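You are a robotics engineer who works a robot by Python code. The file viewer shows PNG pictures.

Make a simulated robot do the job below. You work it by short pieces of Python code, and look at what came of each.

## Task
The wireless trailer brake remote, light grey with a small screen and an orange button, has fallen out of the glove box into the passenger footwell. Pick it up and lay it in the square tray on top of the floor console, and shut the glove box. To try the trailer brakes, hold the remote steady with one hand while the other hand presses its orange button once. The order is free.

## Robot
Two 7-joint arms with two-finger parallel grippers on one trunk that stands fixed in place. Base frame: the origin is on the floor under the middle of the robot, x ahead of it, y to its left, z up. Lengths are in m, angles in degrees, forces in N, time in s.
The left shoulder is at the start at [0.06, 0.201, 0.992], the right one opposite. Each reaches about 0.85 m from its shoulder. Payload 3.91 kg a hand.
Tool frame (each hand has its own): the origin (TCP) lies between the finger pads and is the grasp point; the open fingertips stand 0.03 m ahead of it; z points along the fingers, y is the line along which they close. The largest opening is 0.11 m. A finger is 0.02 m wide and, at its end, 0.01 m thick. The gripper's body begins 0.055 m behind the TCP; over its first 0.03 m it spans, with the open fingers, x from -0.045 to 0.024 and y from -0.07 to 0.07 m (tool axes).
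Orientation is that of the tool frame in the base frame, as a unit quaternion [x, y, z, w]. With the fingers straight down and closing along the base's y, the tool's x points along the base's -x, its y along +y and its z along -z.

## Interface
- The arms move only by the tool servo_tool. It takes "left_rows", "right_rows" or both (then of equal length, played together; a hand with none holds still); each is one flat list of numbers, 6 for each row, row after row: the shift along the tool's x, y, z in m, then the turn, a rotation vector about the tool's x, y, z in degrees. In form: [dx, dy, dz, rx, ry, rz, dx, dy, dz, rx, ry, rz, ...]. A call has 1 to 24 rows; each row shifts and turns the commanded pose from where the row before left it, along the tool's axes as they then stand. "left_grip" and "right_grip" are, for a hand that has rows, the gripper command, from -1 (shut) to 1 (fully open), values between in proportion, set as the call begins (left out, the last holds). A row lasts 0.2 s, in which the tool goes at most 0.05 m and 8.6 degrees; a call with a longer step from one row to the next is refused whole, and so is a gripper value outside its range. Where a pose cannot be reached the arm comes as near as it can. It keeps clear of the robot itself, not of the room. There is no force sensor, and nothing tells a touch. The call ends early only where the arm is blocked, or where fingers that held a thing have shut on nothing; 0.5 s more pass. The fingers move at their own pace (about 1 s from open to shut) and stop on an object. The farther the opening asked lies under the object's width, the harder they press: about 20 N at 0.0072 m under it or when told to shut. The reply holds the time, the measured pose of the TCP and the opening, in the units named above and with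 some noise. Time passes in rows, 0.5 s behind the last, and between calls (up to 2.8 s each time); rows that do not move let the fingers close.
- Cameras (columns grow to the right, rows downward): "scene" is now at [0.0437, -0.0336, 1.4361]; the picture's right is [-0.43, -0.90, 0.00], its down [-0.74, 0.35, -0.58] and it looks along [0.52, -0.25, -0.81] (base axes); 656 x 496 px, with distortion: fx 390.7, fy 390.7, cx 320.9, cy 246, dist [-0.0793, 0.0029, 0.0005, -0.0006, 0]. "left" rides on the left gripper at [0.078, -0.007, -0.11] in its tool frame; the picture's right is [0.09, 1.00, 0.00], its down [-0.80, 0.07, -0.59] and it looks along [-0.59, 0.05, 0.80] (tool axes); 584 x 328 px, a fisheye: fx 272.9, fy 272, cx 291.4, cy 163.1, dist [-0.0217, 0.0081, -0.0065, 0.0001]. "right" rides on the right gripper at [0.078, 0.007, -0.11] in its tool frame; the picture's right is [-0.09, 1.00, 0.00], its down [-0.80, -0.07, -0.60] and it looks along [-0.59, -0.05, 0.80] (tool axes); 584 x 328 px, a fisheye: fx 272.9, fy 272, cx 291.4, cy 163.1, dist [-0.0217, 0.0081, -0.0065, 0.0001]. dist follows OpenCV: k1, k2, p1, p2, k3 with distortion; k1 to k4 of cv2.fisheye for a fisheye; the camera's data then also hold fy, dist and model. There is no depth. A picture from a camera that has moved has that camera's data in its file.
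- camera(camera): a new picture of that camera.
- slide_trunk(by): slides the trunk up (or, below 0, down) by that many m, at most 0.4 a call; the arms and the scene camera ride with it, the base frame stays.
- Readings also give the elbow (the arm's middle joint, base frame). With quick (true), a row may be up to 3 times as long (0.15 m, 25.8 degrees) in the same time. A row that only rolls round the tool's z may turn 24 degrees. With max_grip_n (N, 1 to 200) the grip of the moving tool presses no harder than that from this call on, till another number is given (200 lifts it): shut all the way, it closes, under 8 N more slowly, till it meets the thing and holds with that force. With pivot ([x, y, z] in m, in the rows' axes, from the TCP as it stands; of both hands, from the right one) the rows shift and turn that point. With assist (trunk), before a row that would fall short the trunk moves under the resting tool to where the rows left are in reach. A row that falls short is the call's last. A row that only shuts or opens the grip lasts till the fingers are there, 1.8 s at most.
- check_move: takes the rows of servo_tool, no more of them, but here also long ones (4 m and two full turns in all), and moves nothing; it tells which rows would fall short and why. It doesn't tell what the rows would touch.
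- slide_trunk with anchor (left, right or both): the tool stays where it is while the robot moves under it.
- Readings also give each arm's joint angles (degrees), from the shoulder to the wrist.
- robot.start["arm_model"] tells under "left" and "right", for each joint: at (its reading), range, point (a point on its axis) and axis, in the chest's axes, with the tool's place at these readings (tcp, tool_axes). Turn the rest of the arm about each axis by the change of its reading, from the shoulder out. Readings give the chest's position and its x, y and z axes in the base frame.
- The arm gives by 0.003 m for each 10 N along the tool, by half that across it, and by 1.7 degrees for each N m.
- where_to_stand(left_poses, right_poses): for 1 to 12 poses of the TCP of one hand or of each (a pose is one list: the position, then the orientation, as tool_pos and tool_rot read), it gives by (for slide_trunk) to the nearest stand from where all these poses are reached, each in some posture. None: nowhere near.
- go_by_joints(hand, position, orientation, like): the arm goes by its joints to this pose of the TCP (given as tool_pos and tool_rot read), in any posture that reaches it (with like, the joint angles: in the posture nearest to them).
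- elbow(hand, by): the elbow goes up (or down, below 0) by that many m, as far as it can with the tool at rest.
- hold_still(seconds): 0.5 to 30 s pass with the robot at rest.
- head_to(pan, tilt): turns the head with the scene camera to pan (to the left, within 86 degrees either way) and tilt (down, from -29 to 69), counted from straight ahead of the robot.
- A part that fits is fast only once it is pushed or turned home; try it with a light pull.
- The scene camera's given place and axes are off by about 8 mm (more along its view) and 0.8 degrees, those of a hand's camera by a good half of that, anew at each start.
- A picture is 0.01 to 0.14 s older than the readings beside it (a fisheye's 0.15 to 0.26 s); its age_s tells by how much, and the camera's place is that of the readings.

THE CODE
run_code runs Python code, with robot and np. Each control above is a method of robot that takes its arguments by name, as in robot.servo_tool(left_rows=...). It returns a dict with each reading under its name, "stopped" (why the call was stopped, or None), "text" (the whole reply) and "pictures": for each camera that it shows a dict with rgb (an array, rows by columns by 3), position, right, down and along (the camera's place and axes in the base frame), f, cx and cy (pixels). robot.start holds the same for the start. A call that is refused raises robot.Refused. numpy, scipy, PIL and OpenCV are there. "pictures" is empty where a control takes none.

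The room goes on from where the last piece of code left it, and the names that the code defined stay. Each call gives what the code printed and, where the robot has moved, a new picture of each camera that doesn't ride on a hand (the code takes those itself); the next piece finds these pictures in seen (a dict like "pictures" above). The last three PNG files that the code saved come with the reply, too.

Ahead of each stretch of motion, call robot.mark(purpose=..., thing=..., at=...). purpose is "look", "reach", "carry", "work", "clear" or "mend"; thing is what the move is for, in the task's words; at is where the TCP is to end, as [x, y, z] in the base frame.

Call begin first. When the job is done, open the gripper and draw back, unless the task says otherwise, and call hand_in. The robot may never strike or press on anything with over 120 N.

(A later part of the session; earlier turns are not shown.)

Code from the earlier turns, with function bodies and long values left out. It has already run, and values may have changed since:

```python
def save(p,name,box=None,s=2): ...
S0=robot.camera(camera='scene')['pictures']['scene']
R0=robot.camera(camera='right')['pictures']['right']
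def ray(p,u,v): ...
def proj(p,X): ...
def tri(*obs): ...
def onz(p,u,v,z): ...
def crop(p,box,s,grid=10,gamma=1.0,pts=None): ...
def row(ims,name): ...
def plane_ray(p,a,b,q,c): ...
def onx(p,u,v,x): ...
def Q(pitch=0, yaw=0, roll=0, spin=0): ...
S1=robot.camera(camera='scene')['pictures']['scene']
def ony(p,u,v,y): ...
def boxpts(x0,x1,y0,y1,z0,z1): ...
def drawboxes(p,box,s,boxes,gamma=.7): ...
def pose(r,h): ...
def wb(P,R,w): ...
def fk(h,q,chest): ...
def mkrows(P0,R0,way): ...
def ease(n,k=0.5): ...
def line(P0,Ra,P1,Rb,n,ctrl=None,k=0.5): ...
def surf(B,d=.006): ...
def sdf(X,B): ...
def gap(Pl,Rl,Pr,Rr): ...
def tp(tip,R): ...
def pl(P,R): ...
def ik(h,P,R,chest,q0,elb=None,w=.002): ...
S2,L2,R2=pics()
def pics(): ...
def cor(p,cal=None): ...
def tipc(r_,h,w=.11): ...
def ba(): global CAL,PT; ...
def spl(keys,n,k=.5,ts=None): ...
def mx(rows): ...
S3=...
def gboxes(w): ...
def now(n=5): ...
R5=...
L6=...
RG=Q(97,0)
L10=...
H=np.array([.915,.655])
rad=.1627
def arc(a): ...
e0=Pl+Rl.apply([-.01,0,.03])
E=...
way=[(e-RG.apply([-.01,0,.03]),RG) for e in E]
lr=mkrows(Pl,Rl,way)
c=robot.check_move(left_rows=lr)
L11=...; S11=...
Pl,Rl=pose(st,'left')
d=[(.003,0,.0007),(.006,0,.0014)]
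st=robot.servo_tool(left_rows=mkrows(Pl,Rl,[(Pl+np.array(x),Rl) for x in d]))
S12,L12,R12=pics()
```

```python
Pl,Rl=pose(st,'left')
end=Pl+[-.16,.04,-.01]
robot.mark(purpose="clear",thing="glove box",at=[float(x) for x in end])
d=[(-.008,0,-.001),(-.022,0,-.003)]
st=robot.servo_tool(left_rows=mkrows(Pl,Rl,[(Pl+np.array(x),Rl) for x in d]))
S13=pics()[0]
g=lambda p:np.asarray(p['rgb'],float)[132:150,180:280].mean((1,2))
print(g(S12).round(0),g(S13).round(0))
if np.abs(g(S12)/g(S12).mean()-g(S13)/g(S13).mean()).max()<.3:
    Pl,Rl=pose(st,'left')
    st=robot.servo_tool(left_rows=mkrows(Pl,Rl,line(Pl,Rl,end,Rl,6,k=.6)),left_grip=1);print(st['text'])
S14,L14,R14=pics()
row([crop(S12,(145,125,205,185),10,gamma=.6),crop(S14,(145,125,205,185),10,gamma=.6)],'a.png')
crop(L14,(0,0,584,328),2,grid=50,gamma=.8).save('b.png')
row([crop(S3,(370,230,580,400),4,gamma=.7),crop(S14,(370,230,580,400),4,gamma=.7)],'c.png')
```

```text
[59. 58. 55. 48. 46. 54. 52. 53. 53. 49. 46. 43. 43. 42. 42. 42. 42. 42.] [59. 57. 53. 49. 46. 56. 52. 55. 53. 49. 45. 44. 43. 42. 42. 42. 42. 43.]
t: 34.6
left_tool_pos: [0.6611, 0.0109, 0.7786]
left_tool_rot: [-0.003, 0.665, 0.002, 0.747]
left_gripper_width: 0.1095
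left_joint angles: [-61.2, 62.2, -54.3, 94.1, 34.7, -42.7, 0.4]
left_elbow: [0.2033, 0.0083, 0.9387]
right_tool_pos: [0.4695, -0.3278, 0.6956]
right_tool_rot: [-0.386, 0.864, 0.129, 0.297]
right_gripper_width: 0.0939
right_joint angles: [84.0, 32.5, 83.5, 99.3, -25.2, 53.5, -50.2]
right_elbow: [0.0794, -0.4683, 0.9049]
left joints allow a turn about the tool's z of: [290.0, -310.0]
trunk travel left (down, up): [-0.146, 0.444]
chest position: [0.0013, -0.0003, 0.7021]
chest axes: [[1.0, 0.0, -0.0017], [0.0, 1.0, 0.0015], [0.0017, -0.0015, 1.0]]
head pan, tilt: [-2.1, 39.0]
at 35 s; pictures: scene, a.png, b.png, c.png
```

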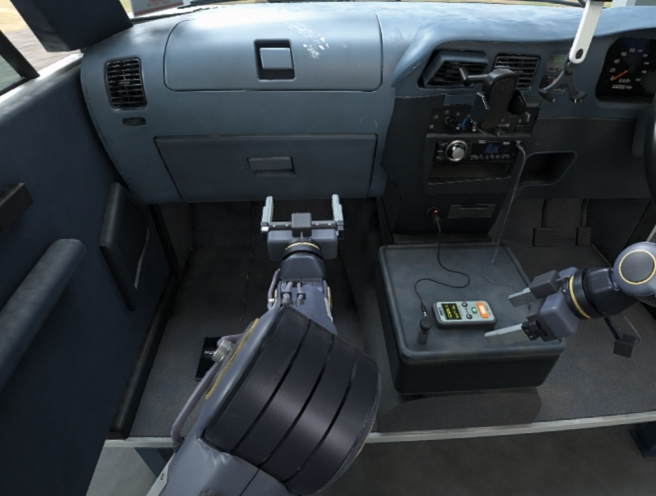

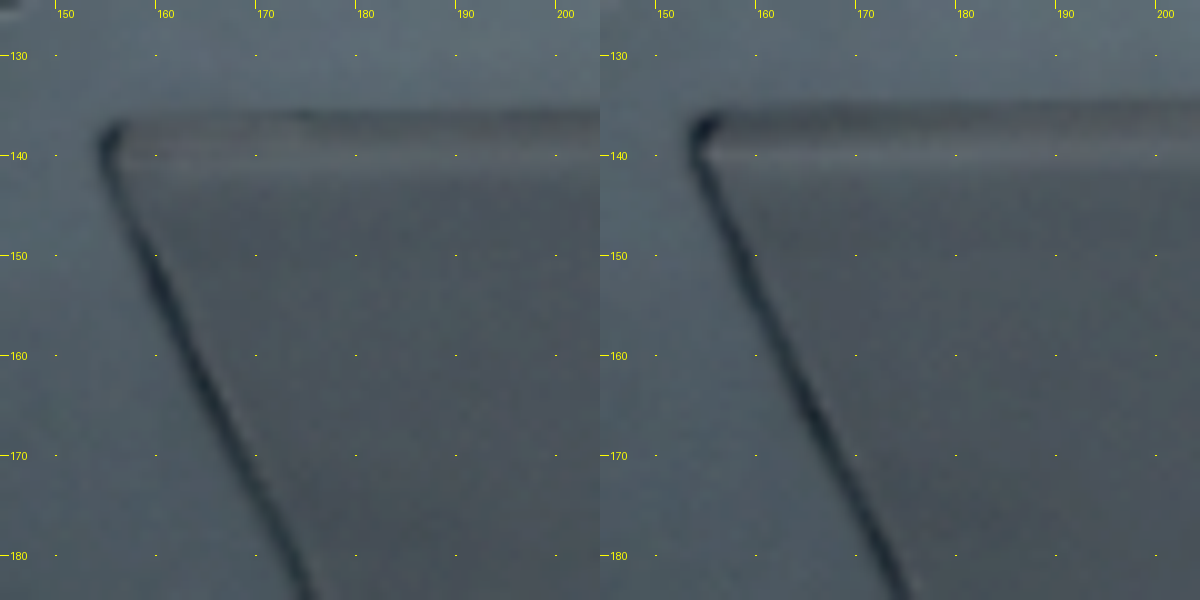

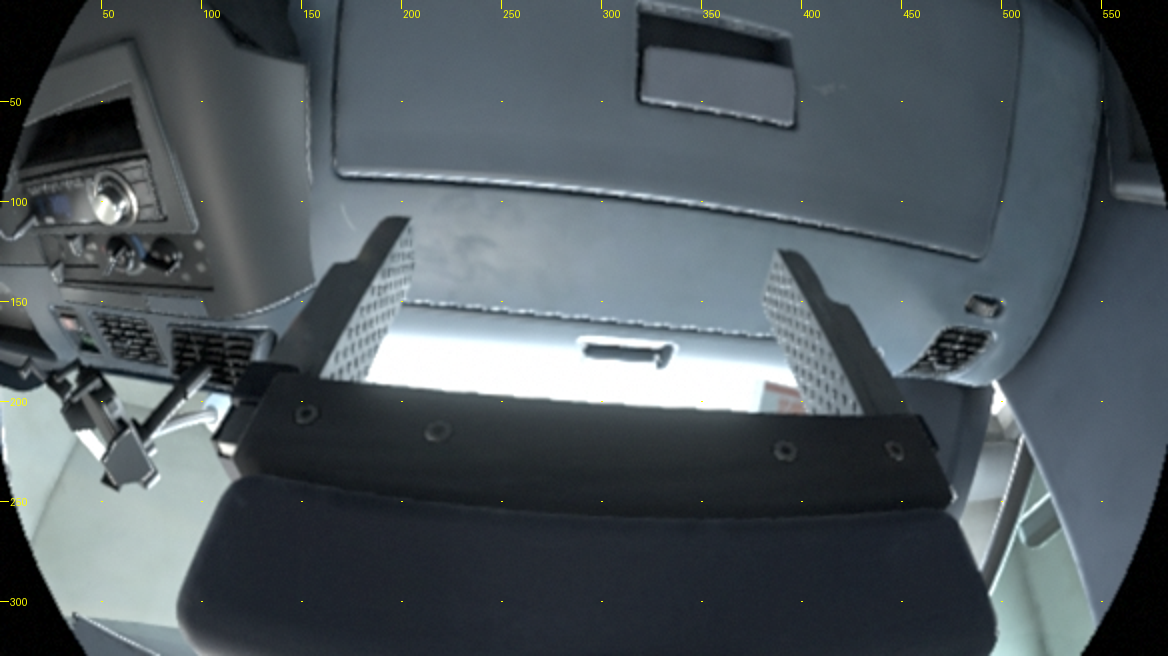

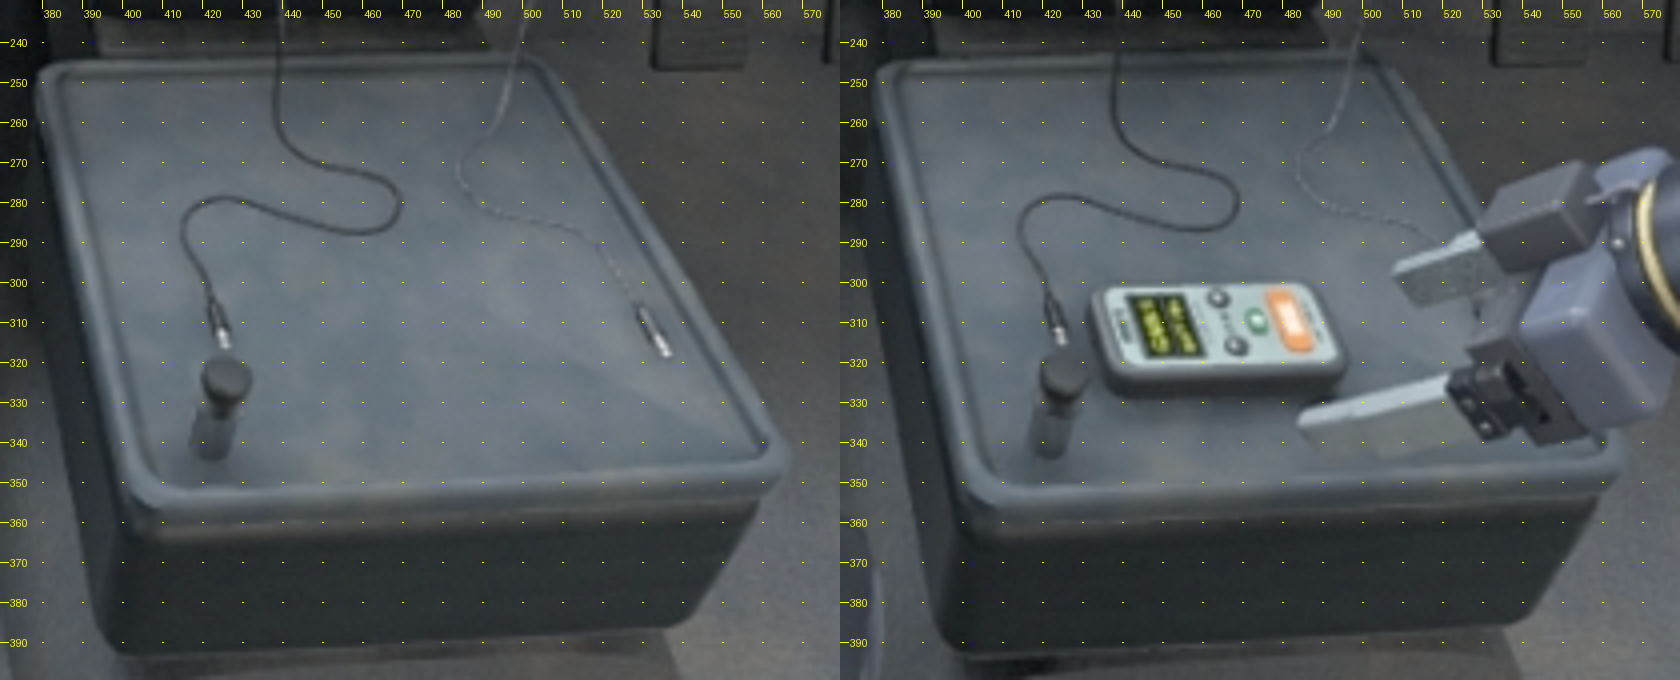

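Request:
hand_in()

```text
Handed in.
```

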